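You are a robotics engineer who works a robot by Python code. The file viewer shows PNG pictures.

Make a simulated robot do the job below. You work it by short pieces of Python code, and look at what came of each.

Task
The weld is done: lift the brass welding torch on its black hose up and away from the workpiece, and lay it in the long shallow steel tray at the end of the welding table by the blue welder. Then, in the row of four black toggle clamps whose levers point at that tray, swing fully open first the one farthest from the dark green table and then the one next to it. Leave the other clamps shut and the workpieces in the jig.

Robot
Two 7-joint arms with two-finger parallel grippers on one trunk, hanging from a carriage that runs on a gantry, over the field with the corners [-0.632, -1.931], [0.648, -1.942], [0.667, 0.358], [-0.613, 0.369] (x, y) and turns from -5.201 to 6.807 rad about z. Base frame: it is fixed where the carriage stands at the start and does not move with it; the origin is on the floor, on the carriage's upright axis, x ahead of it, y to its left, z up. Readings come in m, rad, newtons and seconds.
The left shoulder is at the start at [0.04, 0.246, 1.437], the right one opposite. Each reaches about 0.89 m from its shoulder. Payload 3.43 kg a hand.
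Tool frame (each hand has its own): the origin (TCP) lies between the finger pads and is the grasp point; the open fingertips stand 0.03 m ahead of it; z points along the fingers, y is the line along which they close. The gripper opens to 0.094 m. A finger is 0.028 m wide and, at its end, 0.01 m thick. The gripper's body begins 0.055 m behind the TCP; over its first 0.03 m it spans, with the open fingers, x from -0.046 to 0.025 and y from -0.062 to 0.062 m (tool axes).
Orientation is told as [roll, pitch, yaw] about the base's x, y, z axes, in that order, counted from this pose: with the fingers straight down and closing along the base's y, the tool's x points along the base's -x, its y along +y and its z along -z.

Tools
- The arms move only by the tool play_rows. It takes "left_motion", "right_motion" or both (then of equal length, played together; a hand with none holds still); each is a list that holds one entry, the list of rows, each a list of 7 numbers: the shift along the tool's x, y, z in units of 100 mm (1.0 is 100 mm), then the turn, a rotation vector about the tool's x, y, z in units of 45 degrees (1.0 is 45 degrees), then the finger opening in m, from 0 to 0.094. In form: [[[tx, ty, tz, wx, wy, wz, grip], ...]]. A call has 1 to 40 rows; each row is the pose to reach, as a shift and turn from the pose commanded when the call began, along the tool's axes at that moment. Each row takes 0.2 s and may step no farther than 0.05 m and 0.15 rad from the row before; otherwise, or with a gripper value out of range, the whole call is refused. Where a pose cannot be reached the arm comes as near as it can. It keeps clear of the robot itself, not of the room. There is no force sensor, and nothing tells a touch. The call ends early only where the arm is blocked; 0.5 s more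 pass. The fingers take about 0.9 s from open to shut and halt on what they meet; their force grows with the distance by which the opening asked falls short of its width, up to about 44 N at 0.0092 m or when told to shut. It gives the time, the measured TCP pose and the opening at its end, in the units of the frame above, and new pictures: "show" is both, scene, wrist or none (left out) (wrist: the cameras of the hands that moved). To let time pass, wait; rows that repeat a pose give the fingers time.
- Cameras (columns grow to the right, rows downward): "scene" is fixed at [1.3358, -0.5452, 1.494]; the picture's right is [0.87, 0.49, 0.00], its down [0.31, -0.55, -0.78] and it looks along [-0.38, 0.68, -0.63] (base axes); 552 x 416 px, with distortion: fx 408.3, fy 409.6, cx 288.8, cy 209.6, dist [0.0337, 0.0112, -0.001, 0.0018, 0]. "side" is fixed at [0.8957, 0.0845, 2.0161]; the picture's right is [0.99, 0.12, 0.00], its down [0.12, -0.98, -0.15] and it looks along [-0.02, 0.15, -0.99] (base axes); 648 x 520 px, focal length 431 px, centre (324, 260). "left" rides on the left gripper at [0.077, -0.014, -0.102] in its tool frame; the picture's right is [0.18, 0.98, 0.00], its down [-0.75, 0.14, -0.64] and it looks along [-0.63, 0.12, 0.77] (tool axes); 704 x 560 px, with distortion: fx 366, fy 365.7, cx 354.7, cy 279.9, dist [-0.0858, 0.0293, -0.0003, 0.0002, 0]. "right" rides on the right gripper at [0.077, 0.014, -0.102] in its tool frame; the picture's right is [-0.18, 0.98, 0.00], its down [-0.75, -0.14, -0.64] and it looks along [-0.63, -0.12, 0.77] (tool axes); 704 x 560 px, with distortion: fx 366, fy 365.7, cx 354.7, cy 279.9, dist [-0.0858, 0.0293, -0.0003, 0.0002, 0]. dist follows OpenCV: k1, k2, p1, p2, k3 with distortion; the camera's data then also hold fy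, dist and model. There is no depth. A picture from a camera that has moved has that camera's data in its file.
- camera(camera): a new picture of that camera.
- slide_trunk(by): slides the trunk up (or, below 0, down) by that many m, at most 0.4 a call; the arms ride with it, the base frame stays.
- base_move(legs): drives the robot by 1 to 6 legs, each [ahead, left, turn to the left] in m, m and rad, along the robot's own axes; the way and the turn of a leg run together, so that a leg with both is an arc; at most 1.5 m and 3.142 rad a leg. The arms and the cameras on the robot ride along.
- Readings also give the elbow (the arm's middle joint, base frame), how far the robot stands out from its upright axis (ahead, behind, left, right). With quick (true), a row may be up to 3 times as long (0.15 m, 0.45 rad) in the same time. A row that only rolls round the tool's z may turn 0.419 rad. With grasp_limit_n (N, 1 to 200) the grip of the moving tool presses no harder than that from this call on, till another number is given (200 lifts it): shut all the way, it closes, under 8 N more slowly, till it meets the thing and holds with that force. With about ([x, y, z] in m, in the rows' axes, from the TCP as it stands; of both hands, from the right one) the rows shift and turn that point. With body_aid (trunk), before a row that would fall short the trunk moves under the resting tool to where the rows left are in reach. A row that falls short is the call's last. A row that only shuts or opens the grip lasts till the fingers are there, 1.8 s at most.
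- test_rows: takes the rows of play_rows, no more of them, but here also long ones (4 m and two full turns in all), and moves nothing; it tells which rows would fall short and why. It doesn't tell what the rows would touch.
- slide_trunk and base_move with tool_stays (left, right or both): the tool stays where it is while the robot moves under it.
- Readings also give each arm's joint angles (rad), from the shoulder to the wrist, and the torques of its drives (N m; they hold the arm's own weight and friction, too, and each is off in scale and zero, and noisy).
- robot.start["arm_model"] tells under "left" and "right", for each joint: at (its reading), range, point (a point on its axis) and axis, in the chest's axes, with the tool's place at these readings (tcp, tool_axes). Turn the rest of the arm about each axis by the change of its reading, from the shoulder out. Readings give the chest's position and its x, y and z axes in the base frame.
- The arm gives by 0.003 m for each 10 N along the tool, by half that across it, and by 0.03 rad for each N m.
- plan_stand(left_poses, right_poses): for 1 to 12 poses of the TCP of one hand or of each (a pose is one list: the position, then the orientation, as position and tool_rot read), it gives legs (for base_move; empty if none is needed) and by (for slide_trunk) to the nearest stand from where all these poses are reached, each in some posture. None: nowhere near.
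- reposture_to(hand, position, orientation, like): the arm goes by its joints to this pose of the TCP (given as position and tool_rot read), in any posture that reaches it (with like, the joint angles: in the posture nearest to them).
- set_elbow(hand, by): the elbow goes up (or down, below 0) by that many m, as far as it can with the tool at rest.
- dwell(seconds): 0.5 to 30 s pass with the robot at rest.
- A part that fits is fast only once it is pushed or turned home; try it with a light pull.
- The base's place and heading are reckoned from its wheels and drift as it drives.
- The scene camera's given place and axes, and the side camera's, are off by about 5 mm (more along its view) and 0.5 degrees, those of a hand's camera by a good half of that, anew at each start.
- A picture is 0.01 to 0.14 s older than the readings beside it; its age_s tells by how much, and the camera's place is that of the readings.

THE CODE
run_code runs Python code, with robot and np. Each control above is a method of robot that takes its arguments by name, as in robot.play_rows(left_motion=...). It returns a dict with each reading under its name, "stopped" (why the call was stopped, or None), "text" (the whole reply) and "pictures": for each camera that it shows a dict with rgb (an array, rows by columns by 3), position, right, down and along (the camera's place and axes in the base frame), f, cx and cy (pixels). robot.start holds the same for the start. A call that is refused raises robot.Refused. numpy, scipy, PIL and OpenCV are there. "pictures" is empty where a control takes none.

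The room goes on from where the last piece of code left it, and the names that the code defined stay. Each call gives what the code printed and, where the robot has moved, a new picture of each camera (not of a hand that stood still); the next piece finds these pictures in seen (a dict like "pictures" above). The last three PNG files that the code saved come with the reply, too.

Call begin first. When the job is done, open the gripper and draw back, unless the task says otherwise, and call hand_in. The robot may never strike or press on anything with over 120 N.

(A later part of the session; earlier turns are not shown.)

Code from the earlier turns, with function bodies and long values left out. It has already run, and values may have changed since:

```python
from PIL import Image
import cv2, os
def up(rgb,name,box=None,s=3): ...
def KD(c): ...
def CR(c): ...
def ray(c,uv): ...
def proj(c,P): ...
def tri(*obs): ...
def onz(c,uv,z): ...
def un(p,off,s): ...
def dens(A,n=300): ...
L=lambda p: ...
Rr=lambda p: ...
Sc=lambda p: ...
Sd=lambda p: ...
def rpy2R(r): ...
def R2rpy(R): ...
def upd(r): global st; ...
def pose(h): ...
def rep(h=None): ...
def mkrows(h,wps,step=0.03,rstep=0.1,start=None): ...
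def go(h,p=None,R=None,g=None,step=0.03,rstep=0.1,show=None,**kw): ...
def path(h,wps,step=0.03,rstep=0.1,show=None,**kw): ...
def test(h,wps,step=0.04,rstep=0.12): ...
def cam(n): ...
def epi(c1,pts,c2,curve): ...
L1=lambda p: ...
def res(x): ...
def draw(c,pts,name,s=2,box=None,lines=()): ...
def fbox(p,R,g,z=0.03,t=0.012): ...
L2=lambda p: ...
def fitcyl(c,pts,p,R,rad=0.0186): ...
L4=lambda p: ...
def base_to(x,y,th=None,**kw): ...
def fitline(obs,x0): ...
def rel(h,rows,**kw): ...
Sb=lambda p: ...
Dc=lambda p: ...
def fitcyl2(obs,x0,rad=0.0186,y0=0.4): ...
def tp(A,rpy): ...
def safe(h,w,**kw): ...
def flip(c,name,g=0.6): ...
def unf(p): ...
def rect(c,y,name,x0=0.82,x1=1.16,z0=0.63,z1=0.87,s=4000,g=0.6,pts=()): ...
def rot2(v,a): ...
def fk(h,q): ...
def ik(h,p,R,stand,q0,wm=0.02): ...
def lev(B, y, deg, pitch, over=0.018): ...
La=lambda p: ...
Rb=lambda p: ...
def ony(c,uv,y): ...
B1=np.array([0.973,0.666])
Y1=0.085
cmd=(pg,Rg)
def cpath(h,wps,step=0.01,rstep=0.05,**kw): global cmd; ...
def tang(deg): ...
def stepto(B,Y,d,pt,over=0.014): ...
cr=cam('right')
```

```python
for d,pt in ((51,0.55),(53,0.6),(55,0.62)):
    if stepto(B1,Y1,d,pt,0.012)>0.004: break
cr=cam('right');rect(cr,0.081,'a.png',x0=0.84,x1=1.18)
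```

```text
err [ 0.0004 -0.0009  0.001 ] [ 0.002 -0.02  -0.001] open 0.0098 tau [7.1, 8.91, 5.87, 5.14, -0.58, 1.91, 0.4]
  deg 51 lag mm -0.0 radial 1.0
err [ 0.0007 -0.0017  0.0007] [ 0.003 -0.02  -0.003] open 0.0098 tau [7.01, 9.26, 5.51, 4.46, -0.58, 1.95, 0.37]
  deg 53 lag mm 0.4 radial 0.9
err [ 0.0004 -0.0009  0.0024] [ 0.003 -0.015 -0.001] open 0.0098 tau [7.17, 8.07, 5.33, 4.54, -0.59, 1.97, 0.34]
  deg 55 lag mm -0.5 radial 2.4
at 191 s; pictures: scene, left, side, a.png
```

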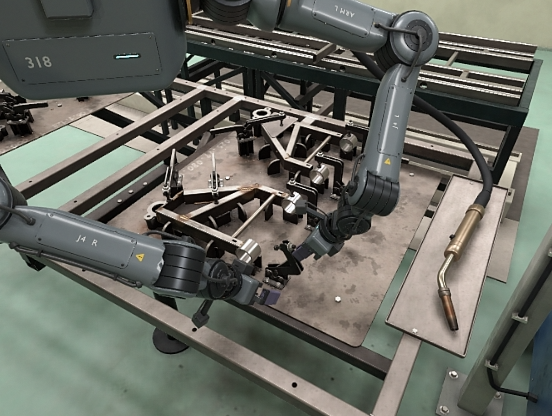

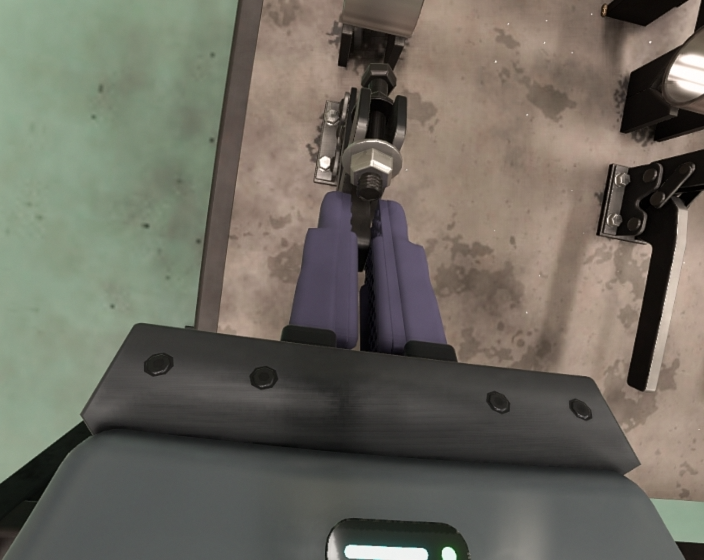

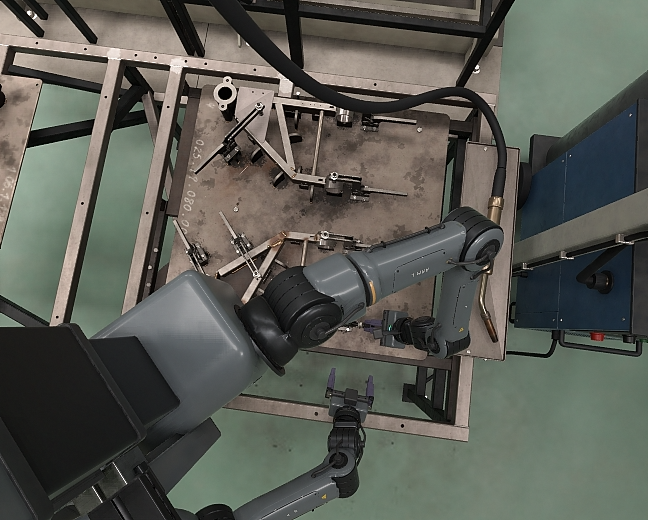

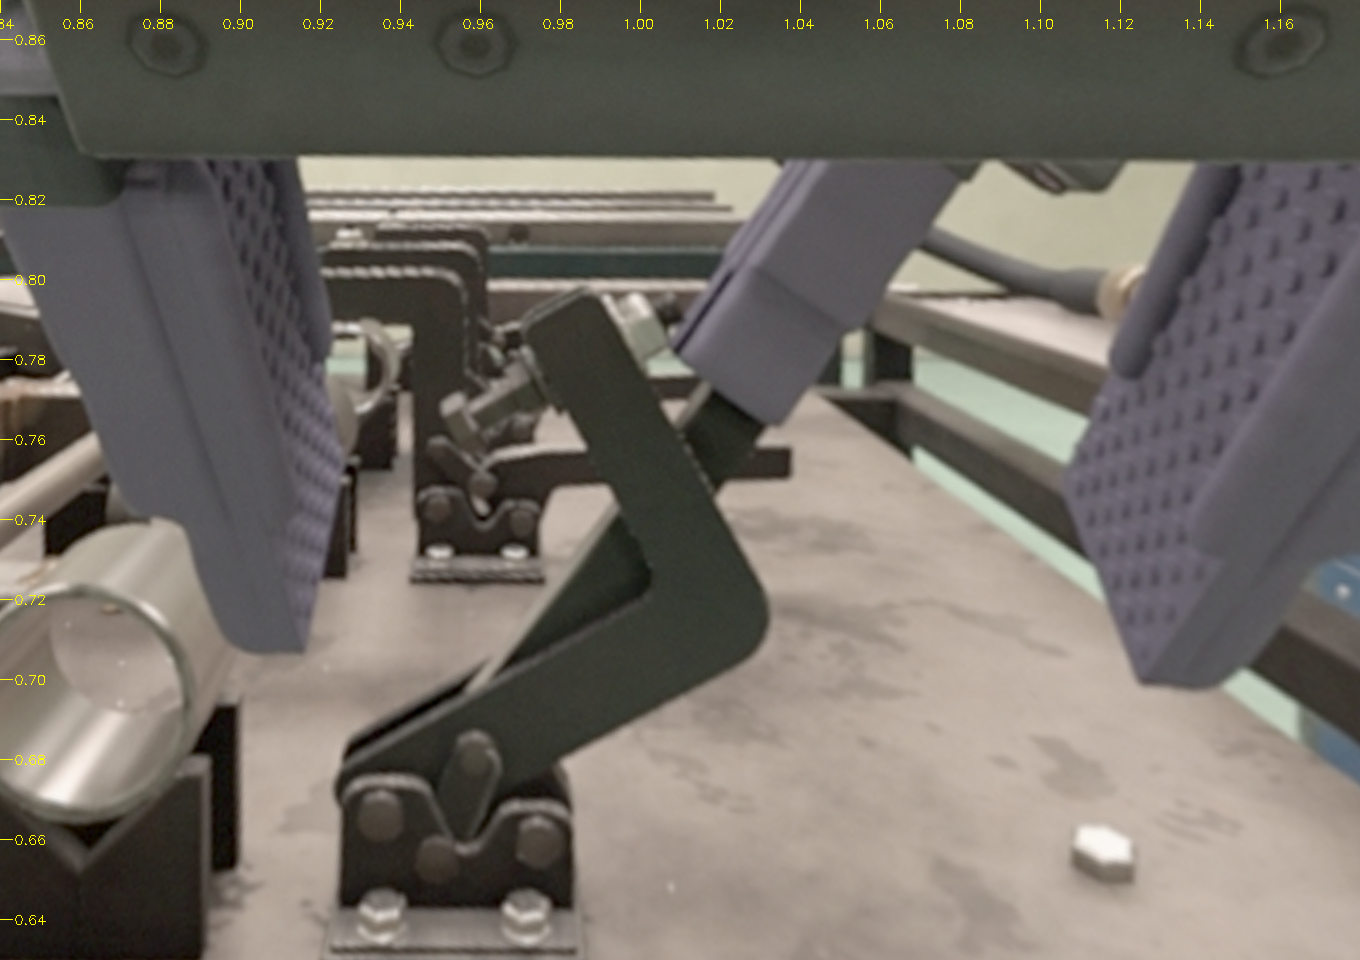

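```python
p,R=cmd
r=cpath('left',[(p,R,0.03)])
r=cpath('left',[(p+np.array([0.04,0,0.03]),R,0.03)],step=0.012,show='wrist');rep('left')
r=upd(robot.dwell(seconds=1))
cr=cam('right');rect(cr,0.081,'a.png',x0=0.84,x1=1.18)
```

```text
err [-0.0024 -0.001  -0.0004] [ 0.007 -0.005  0.004] open 0.0305 tau [7.87, 10.37, 5.59, 2.93, -0.65, 0.78, 0.07]
err [-0.0016 -0.0029  0.0022] [ 0.007 -0.005  0.004] open 0.0305 tau [7.82, 10.5, 6.03, 2.0, -0.64, 0.59, 0.11]
left [1.0722 0.0821 0.8273] [0.009 0.615 0.009] open 0.0305 q [ 0.695  1.325 -1.51   1.726 -1.082  0.248  2.669] elb [1.1425 0.2678 1.2482] tau [ 7.82 10.5   6.03  2.   -0.64  0.59  0.11]
t 193.0 base [0.6551, -0.0456, -0.813] chest [0.6534, -0.0427, 1.3368]
at 194 s; pictures: scene, left, side, a.png
```

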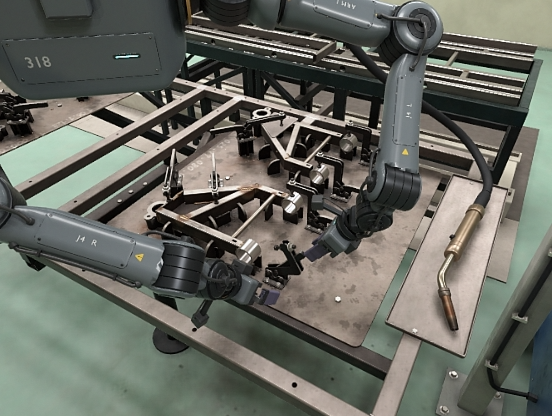

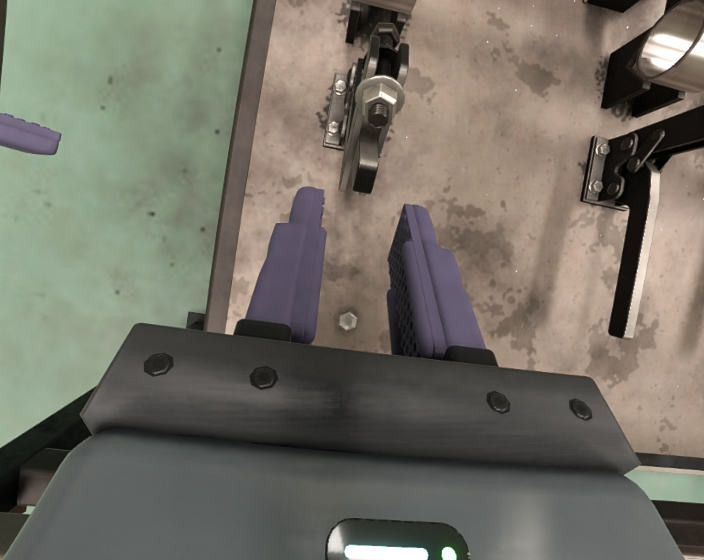

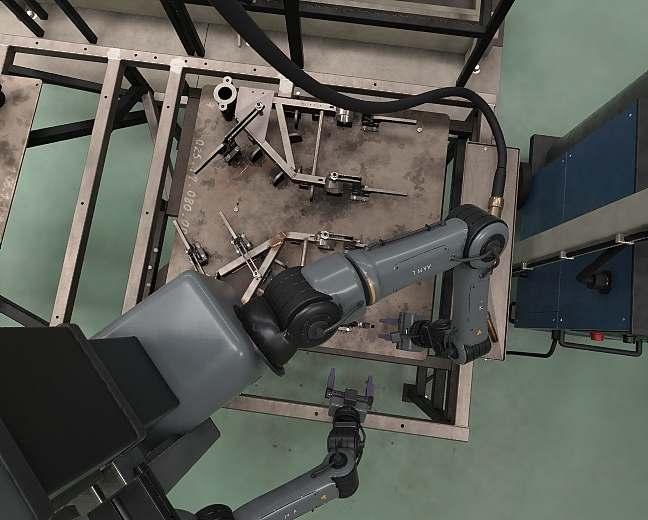

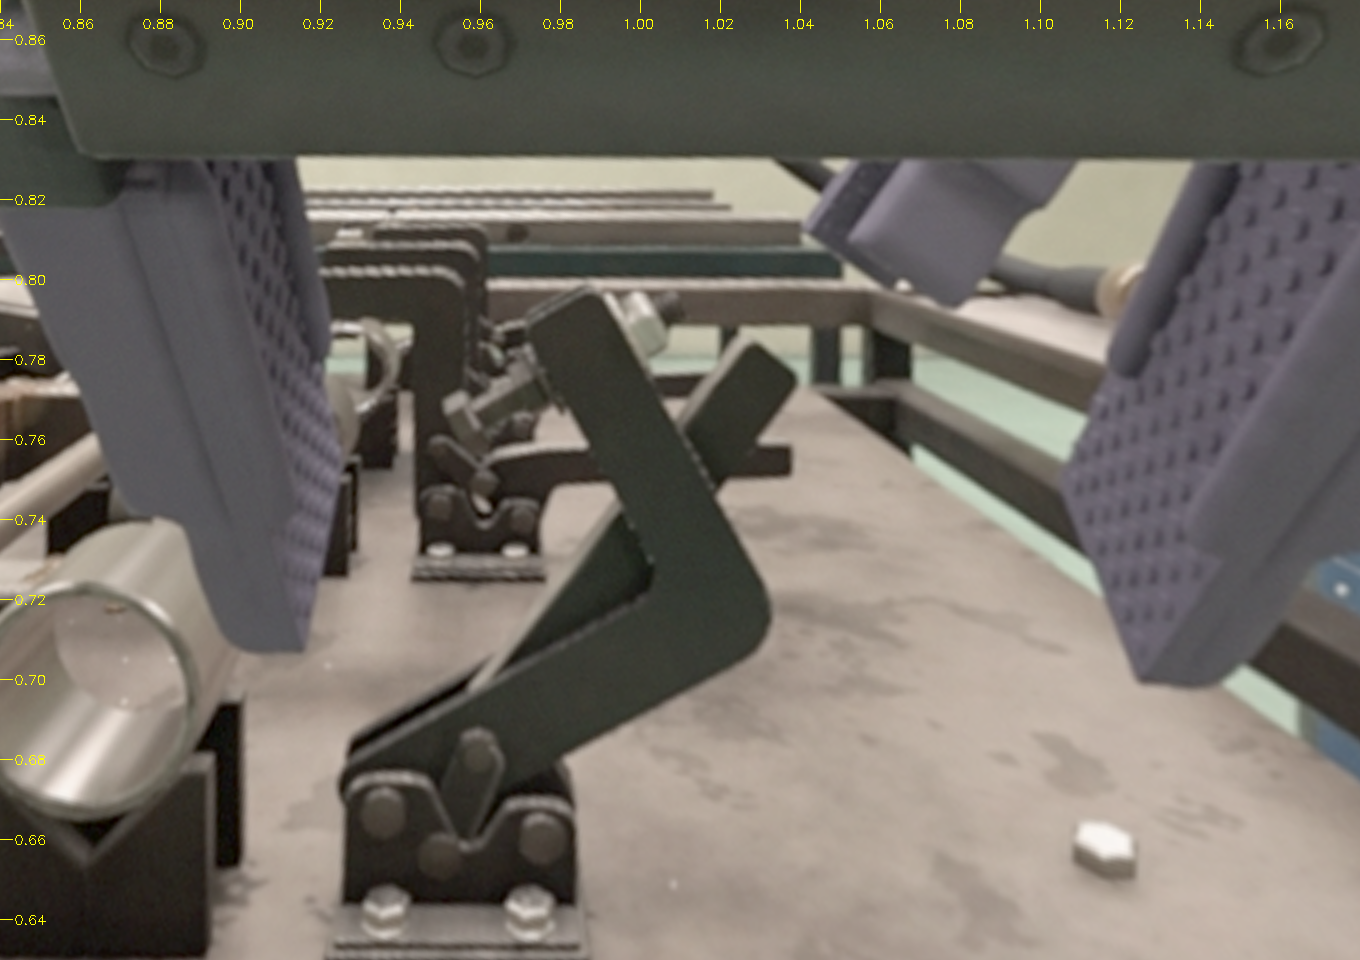

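```python
def pushpose(B,Y,deg,pt=0.5,depth=0.023):
    v=rot2(np.array([0.1266,0.0175]),np.radians(deg));K=np.array([B[0]+v[0],Y,B[1]+v[1]]);R=rpy2R([0,pt,0])
    return K-0.014*R[:,0]-depth*R[:,2],R
def pushto(B,Y,d,pt=0.5,depth=0.023):
    r=cpath('left',[(*pushpose(B,Y,d,pt,depth),0.0)],step=0.003)
    t,n=tang(d);e=pose('left')[0]-cmd[0];print('  deg',d,'lag mm',round(-1000*e@t,1),'radial',round(1000*e@n,1));return -e@t
r=cpath('left',[(cmd[0]+[0.01,0,0],cmd[1],0.0)])
r=cpath('left',[(*pushpose(B1,Y1+0.001,44),0.0)],step=0.008)
for d in (50,53,55,57):
    if pushto(B1,Y1+0.001,d)>0.0035: break
cr=cam('right');rect(cr,0.081,'a.png',x0=0.84,x1=1.18)
```

```text
err [-0.0029 -0.0016  0.0014] [ 0.008 -0.004 -0.001] open 0.0049 tau [8.61, 10.95, 6.45, 1.96, -0.61, 0.69, 0.07]
err [-0.0008 -0.0009  0.0013] [ 0.004  0.002 -0.001] open 0.0 tau [8.22, 12.03, 5.96, 2.53, -0.52, 0.54, 0.1]
err [-0.0023 -0.0014  0.0009] [ 0.004  0.002 -0.001] open 0.0 tau [7.38, 11.08, 5.49, 2.77, -0.59, 0.57, 0.07]
  deg 50 lag mm -2.4 radial -0.3
err [ 0.0005 -0.0007  0.0007] [ 0.004  0.    -0.001] open 0.0 tau [6.89, 11.53, 5.43, 3.17, -0.72, 0.87, 0.06]
  deg 53 lag mm 0.1 radial 0.8
err [-0.0011 -0.0011  0.0007] [ 0.004  0.002 -0.001] open 0.0 tau [6.9, 10.67, 5.45, 2.83, -0.5, 0.63, 0.02]
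  deg 55 lag mm -1.3 radial 0.2
err [-0.0003 -0.0004  0.0001] [ 0.004  0.    -0.002] open 0.0 tau [5.89, 11.5, 5.15, 3.67, -0.69, 0.8, 0.11]
  deg 57 lag mm -0.3 radial 0.0
at 202 s; pictures: scene, left, side, a.png
```

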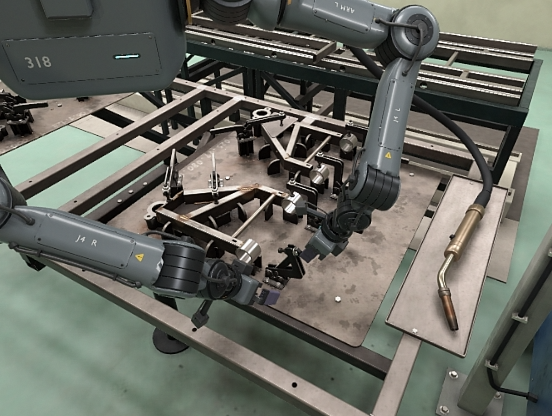

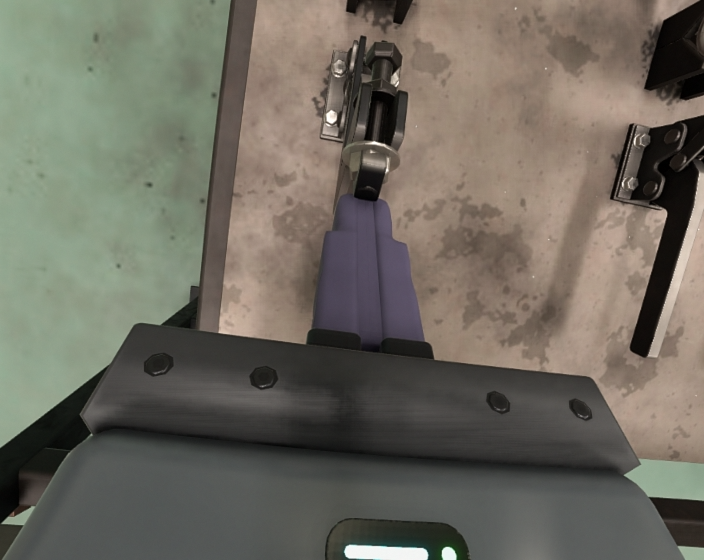

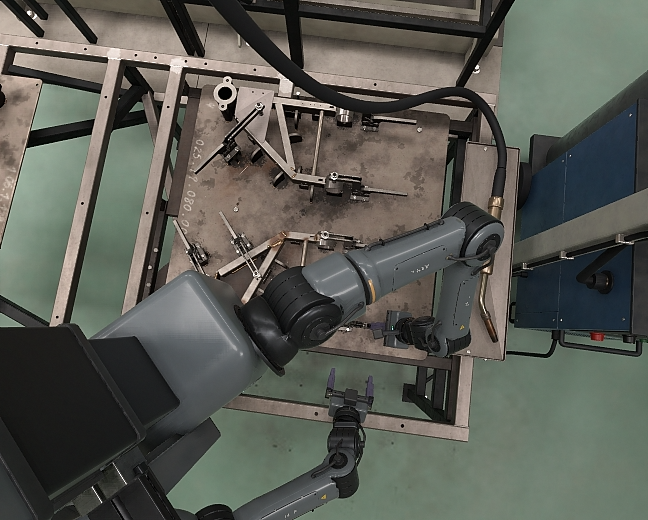

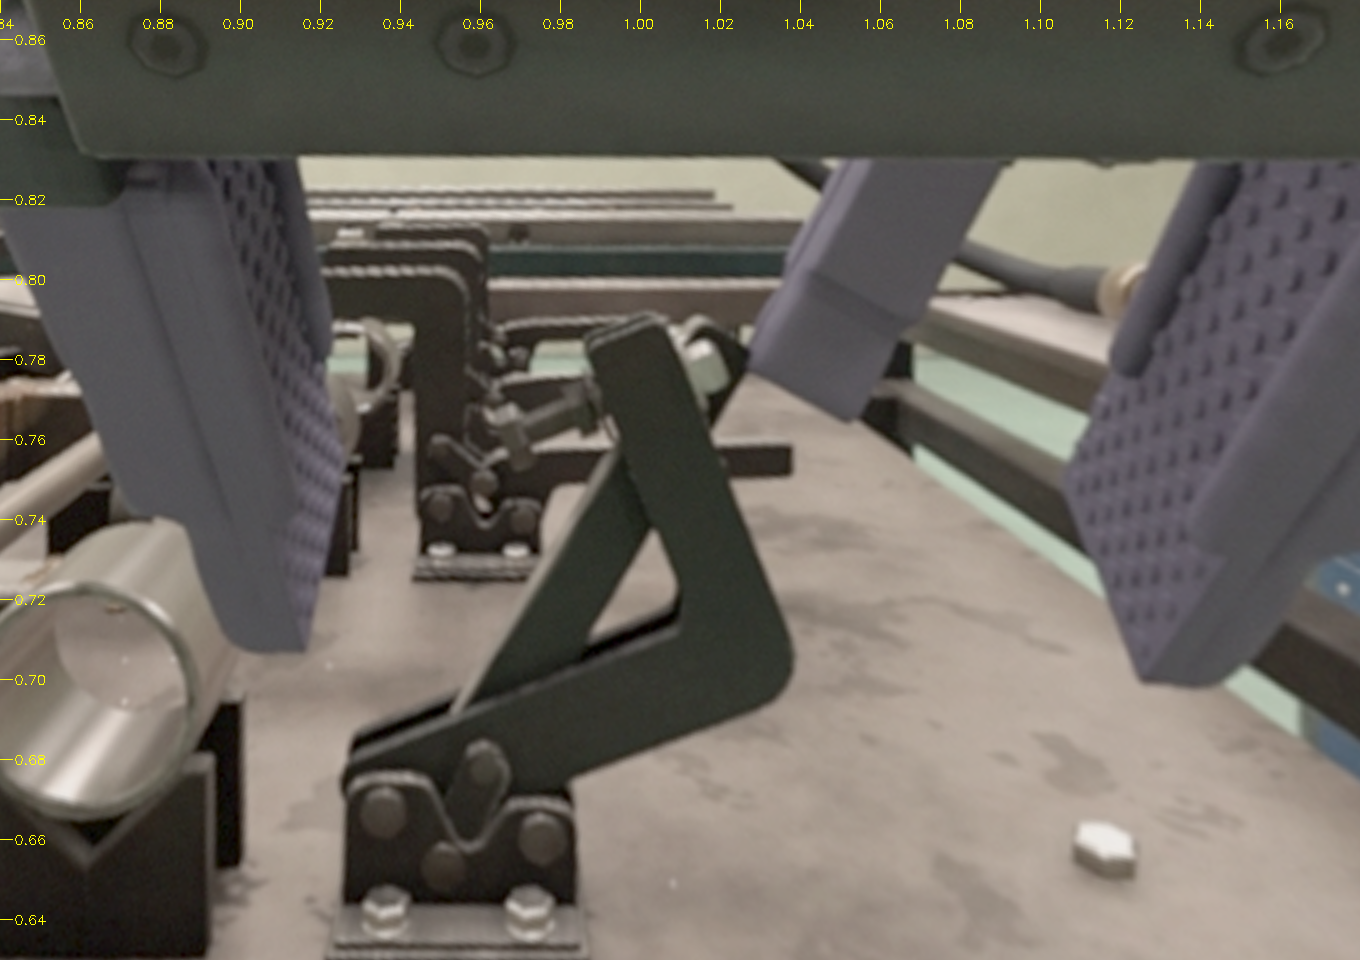

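```python
def corner(x,z,Y,pt=0.15):
    R=rpy2R([0,pt,0]);return np.array([x,Y,z])-0.014*R[:,0]-0.03*R[:,2],R
def cto(x,z,Y,pt=0.15):
    r=cpath('left',[(*corner(x,z,Y,pt),0.0)],step=0.003)
    e=pose('left')[0]-cmd[0];print('  x',x,'lag mm',round(1000*e[0],1),'up',round(1000*e[2],1));return e[0]
w=[(*corner(1.04,0.78,0.086,0.5),0.0),(*corner(1.036,0.787,0.086,0.15),0.0)]
test('left',w+[(*corner(0.98,0.787,0.086,0.15),0.0)])
r=cpath('left',w,step=0.006);rep('left')
cr=cam('right');rect(cr,0.081,'a.png',x0=0.90,x1=1.10,z0=0.65,z1=0.83,s=5000)
for x in (1.020,1.015,1.010):
    if cto(x,0.787,0.086)>0.003: break
cr=cam('right');rect(cr,0.081,'b.png',x0=0.90,x1=1.10,z0=0.65,z1=0.83,s=5000)
```

```text
every row is in reach
err [-0.0011 -0.0004  0.002 ] [ 0.006 -0.006 -0.003] open 0.0 tau [6.16, 10.54, 5.37, 3.61, -0.2, 0.29, 0.03]
left [1.0532 0.0856 0.8166] [ 0.006  0.144 -0.002] open 0.0 q [ 0.559  1.433 -1.524  2.08  -0.778 -0.387  2.812] elb [1.1296 0.2935 1.2715] tau [ 6.16 10.54  5.37  3.61 -0.2   0.29  0.03]
t 204.8 base [0.6551, -0.0456, -0.813] chest [0.6535, -0.0427, 1.3368]
err [-0.0025 -0.0016 -0.0005] [ 0.006 -0.006 -0.003] open 0.0 tau [5.13, 11.35, 4.85, 4.19, -0.01, 0.21, 0.04]
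  x 1.02 lag mm -2.5 up -0.5
err [-0.0008 -0.002   0.001 ] [ 0.008 -0.006 -0.002] open 0.0 tau [3.84, 10.49, 4.11, 4.98, -0.09, 0.58, 0.05]
  x 1.015 lag mm -0.8 up 1.0
err [ 0.0002 -0.0017  0.0037] [ 0.008 -0.006 -0.002] open 0.0 tau [3.47, 9.69, 3.48, 4.62, -0.31, 0.74, 0.11]
  x 1.01 lag mm 0.2 up 3.7
at 208 s; pictures: scene, left, side, a.png, b.png
```

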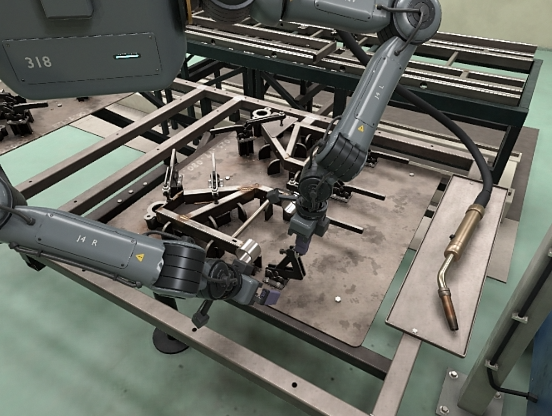

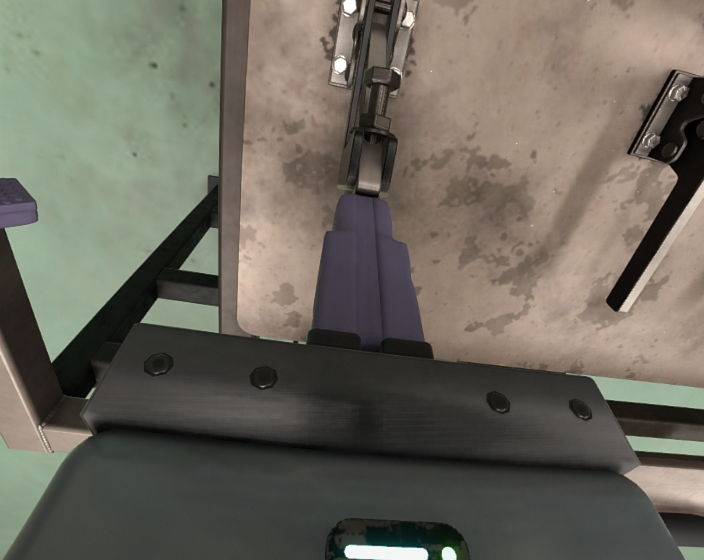

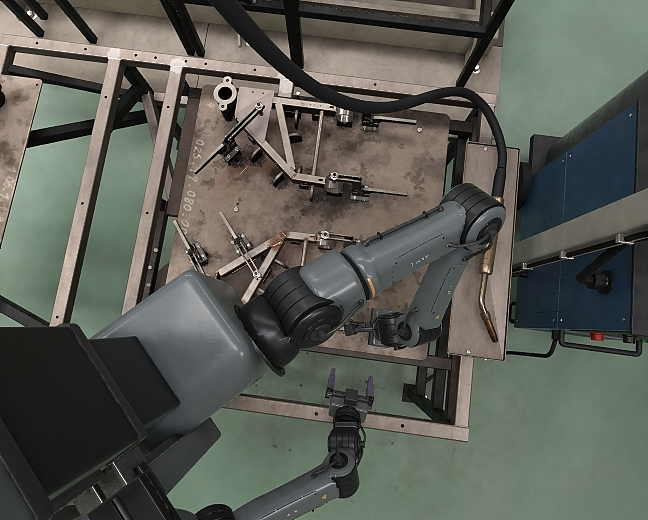

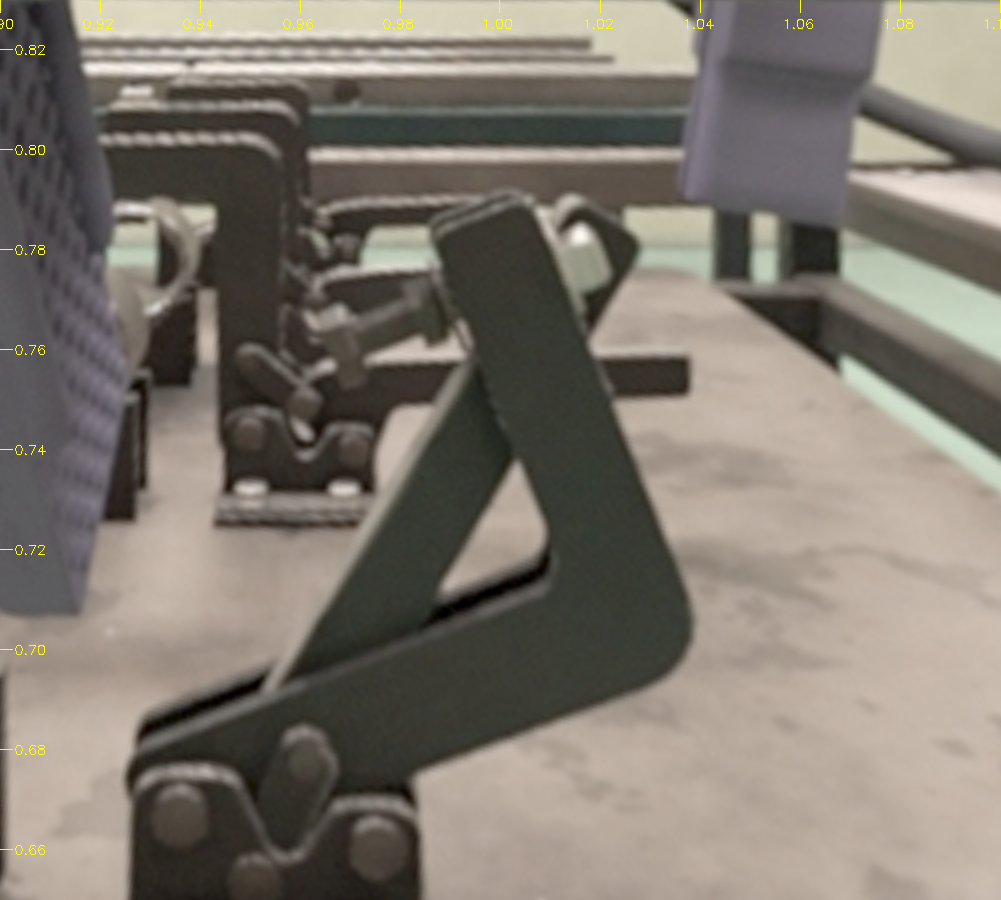

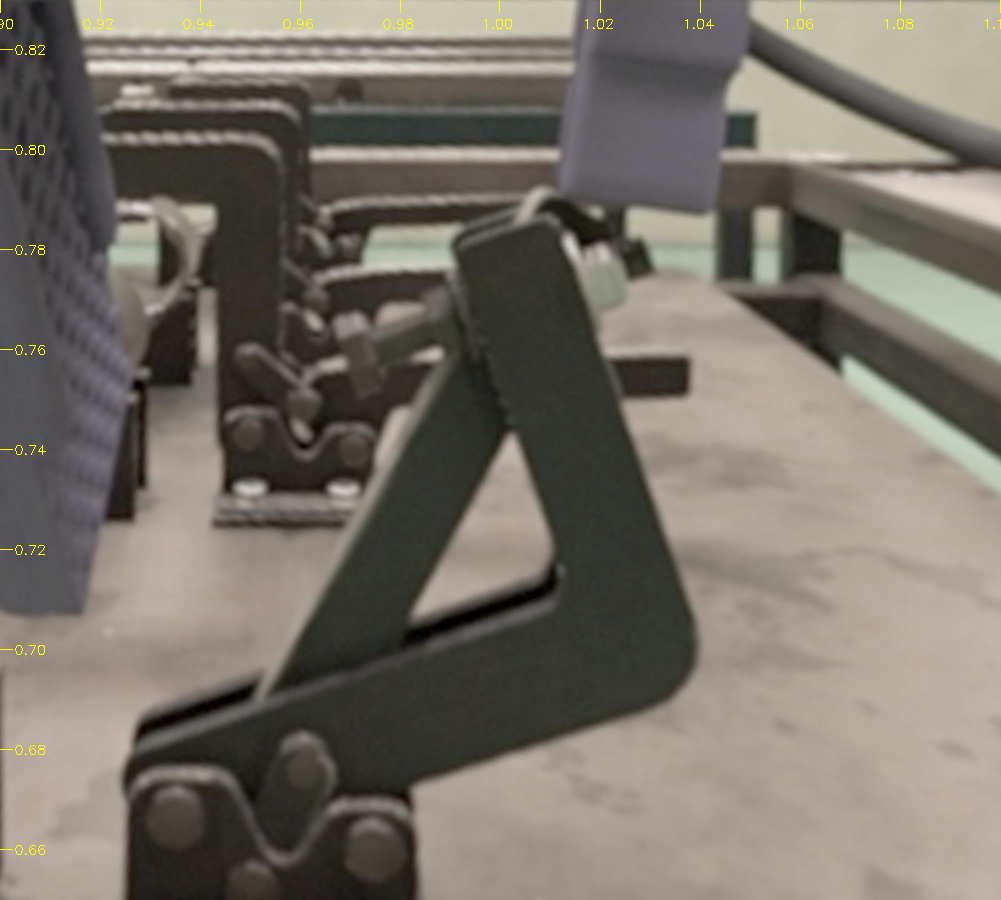

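```python
cto(1.006,0.786,0.086)
cr1=cam('right');rect(cr1,0.081,'a.png',x0=0.90,x1=1.10,z0=0.65,z1=0.83,s=5000)
r=cpath('left',[(*corner(1.03,0.805,0.086,0.15),0.0)],step=0.008)
cr2=cam('right');rect(cr2,0.081,'b.png',x0=0.90,x1=1.10,z0=0.65,z1=0.83,s=5000)
```

```text
err [ 0.0021 -0.0012  0.0045] [ 0.004 -0.004 -0.001] open 0.0 tau [1.99, 9.66, 2.28, 4.53, -0.3, 0.72, 0.11]
  x 1.006 lag mm 2.1 up 4.5
err [-0.0018 -0.0015  0.0002] [ 0.005 -0.002 -0.001] open 0.0 tau [5.49, 11.55, 5.25, 4.17, -0.11, 0.24, 0.09]
at 210 s; pictures: scene, left, side, a.png, b.png
```

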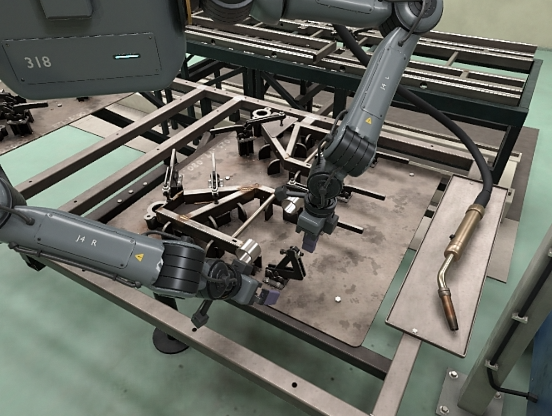

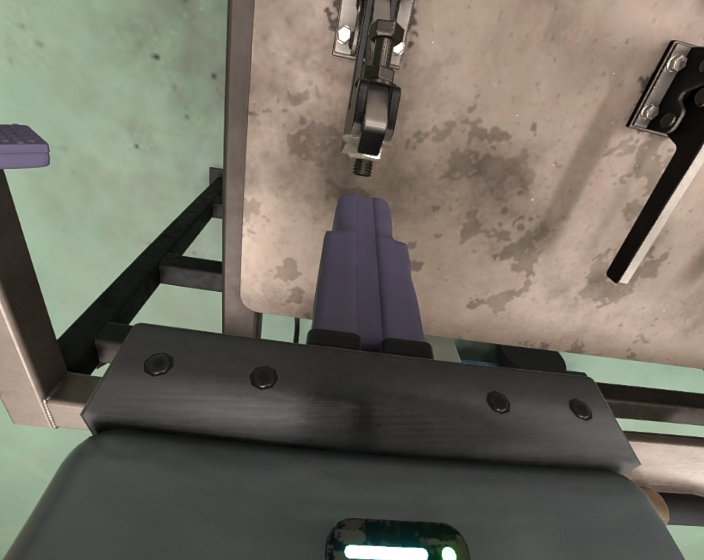

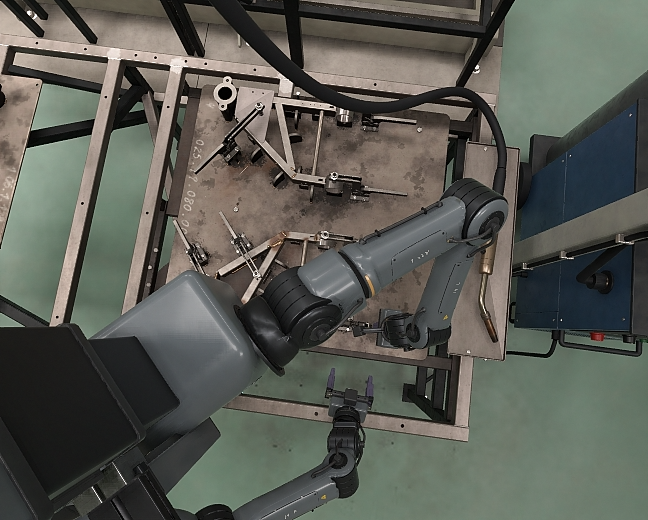

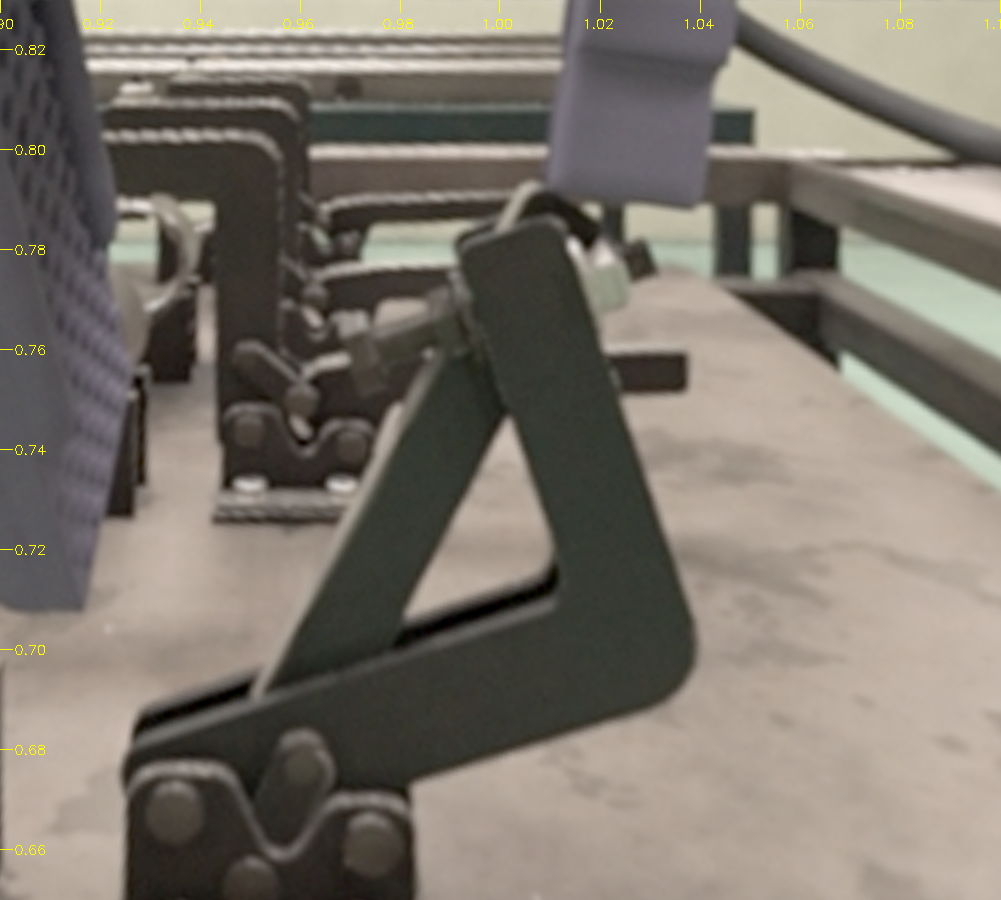

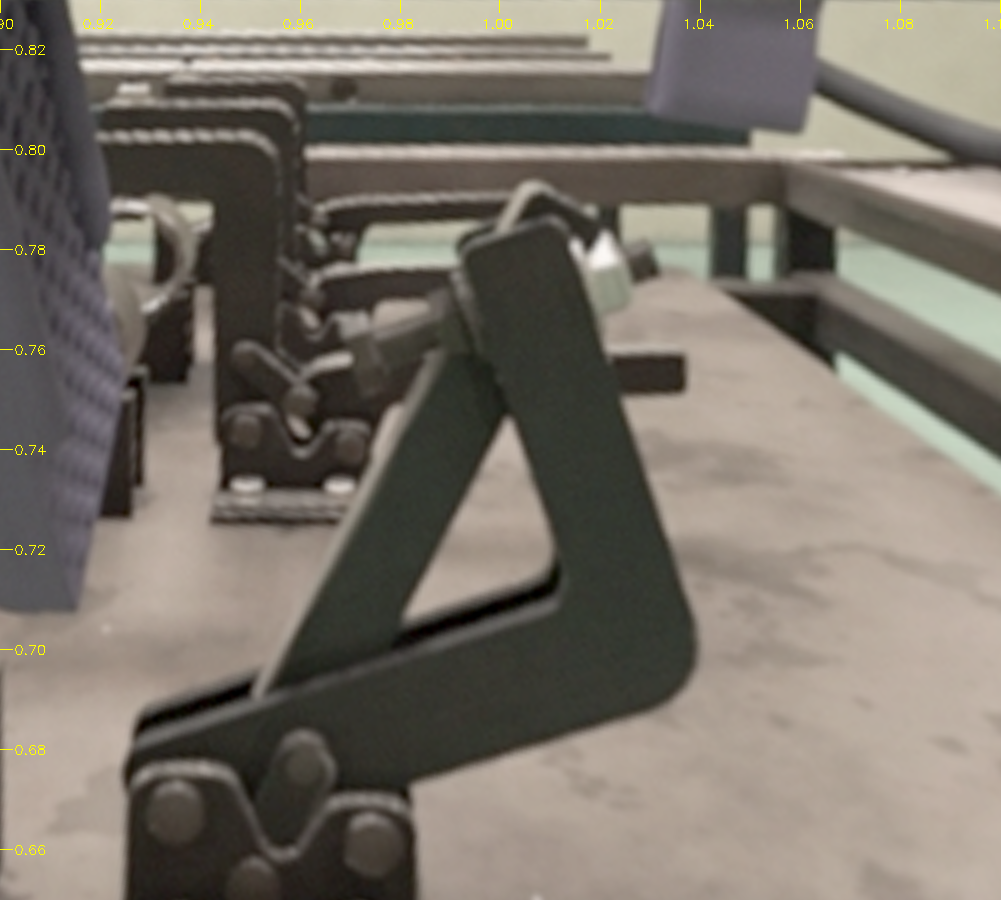

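```python
def endpt(B,deg,r=0.1235,off=0.021):
    v=rot2(np.array([r,off]),np.radians(deg));return B[0]+v[0],B[1]+v[1]
print([np.round(endpt(B1,d),4) for d in (61.5,63.5,66,68.5)])
w=[(*corner(*endpt(B1,61.5,0.134),0.086,0.05),0.0),(*corner(*endpt(B1,61.5),0.086,0.05),0.0)]
test('left',w+[(*corner(*endpt(B1,80),0.086,0.05),0.0)])
r=cpath('left',w,step=0.004)
ims=[]
for d in (61.5,64,66.5):
    if d>62: cto(*endpt(B1,d),0.086,0.05)
    rect(cam('right'),0.081,'t.png',x0=0.95,x1=1.06,z0=0.70,z1=0.82,s=4200);ims.append(np.array(Image.open('t.png')))
os.remove('t.png');Image.fromarray(np.hstack(ims)).save('a.png')
```

```text
[array([1.0135, 0.7846]), array([1.0093, 0.7859]), array([1.004 , 0.7874]), array([0.9987, 0.7886])]
every row is in reach
err [ 0.0004 -0.0001  0.0025] [ 0.002 -0.001  0.001] open 0.0 tau [3.63, 11.02, 3.49, 3.35, -0.02, 0.11, 0.03]
err [ 0.0012 -0.0007  0.0024] [ 0.003 -0.006 -0.   ] open 0.0 tau [3.13, 9.15, 3.23, 5.39, -0.07, 0.66, 0.09]
  x 1.0082641616561685 lag mm 1.2 up 2.4
err [0.0007 0.     0.0023] [ 0.001 -0.005  0.002] open 0.0 tau [3.32, 9.23, 3.39, 5.14, -0.16, 0.58, 0.13]
  x 1.0029872484501803 lag mm 0.7 up 2.3
at 213 s; pictures: scene, left, side, a.png
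```

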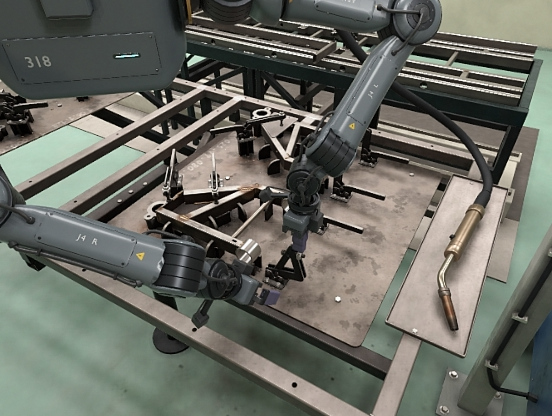

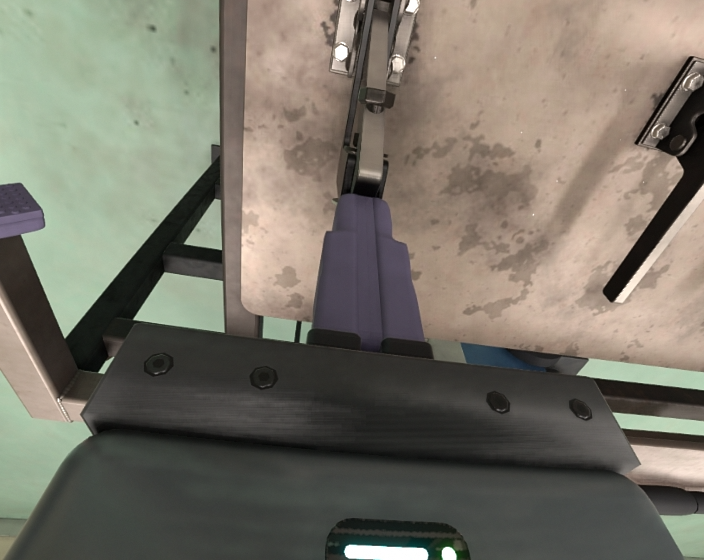

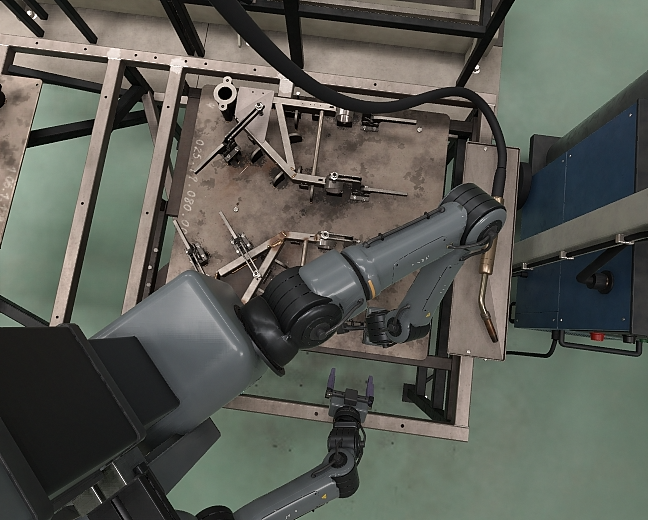

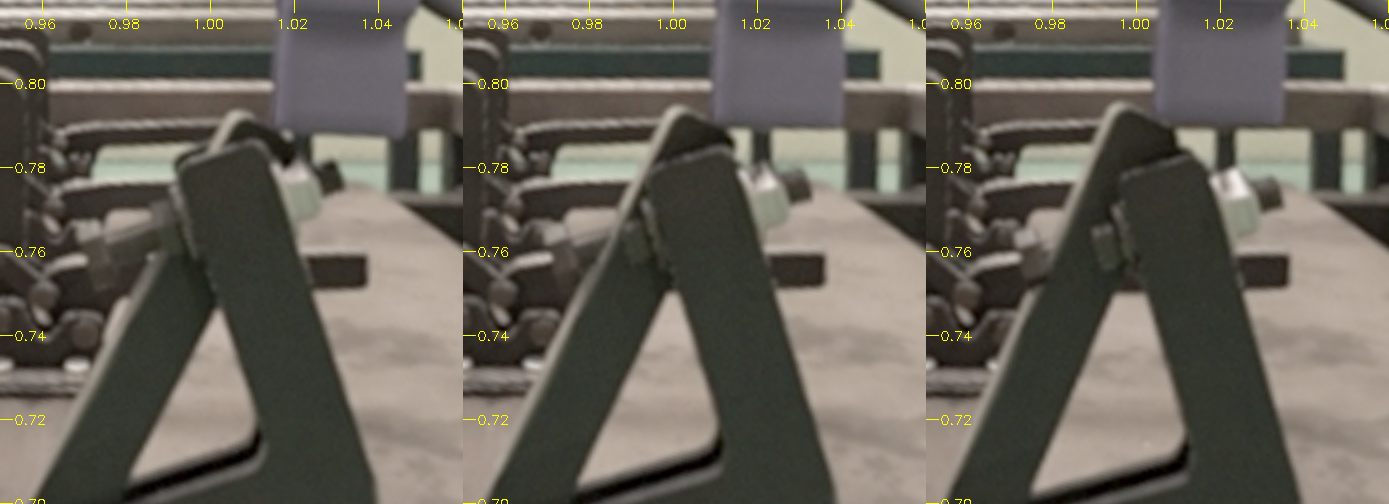

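```python
def strip(c,y): 
    rect(c,y,'/tmp/t.png',x0=0.94,x1=1.06,z0=0.66,z1=0.82,s=3700);return np.array(Image.open('/tmp/t.png'))
ims=[]
for d in (69,72,75):
    lag=cto(*endpt(B1,d),0.086,0.05)
    ims.append(strip(cam('right'),0.081))
    if lag>0.004: break
Image.fromarray(np.hstack(ims)).save('a.png');rep('left')
```

```text
err [ 0.004  -0.0003  0.0026] [ 0.004 -0.011  0.003] open 0.0 tau [1.95, 7.59, 1.92, 6.49, -0.28, 1.28, 0.14]
  x 0.9976532528124034 lag mm 4.0 up 2.6
err [ 0.0052 -0.0024  0.0026] [ 0.002 -0.015  0.002] open 0.0 tau [0.12, 7.17, 0.3, 7.17, -0.5, 1.87, 0.06]
  x 0.9911914119631078 lag mm 5.2 up 2.6
left [1.0119 0.0836 0.8218] [0.002 0.035 0.002] open 0.0 q [ 0.586  1.422 -1.677  2.224 -0.656 -0.648  2.85 ] elb [1.1277 0.2921 1.267 ] tau [ 0.12  7.17  0.3   7.17 -0.5   1.87  0.06]
t 214.8 base [0.6551, -0.0456, -0.813] chest [0.6548, -0.0424, 1.3376]
at 215 s; pictures: scene, left, side, t.png, a.png
```

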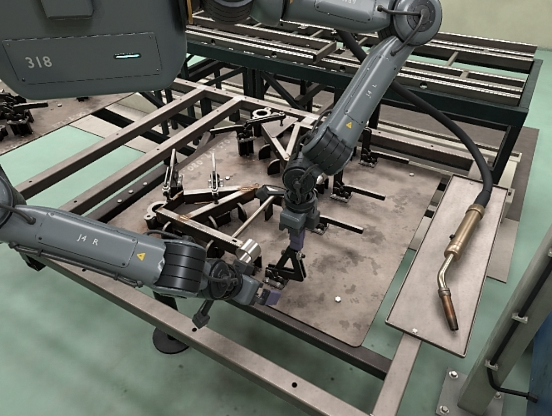

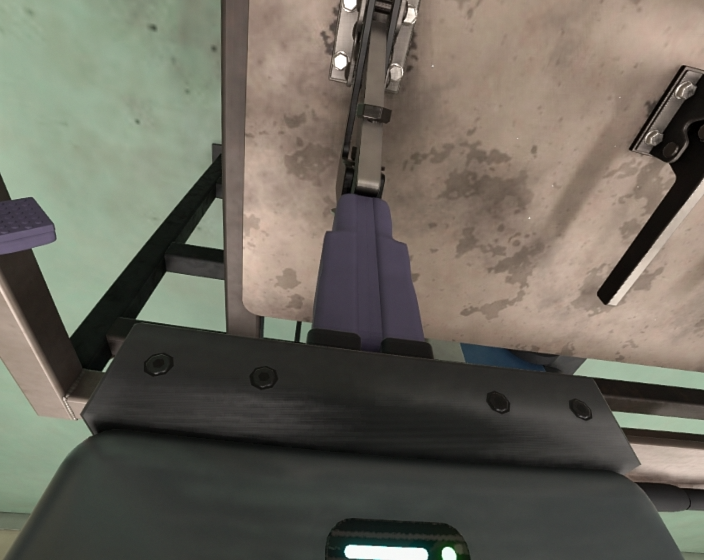

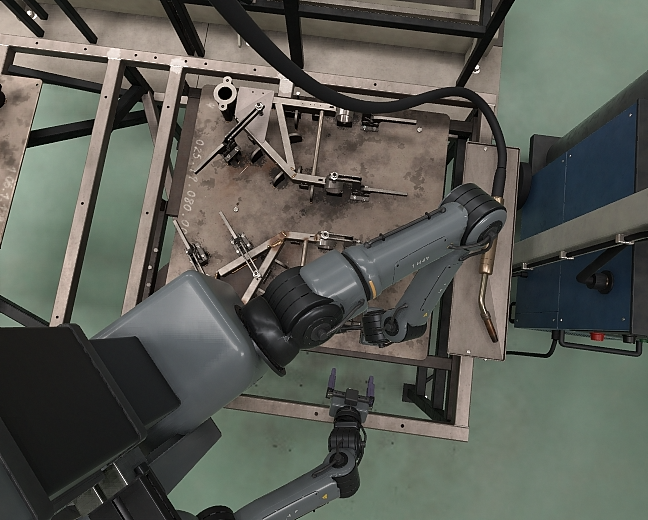

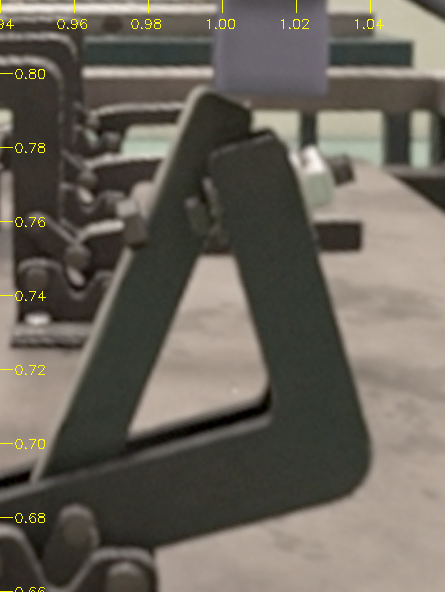

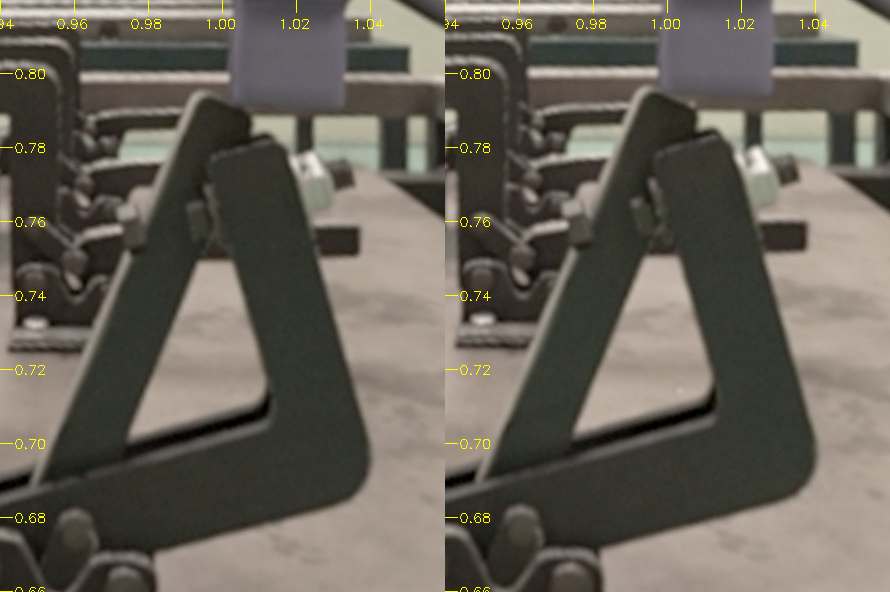

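```python
x,z=endpt(B1,70)
r=cpath('left',[(*corner(x,z+0.012,0.086,0.05),0.0),(*corner(1.03,0.83,0.086,0.2),0.0)],step=0.008)
r=upd(robot.dwell(seconds=2))
Copen1=cam('right');rect(Copen1,0.081,'a.png',x0=0.84,x1=1.18)
```

```text
err [-0.0013 -0.0017  0.0022] [ 0.009 -0.002 -0.001] open 0.0 tau [5.34, 9.87, 5.61, 3.52, -0.2, 0.18, 0.14]
at 219 s; pictures: scene, left, side, a.png
```

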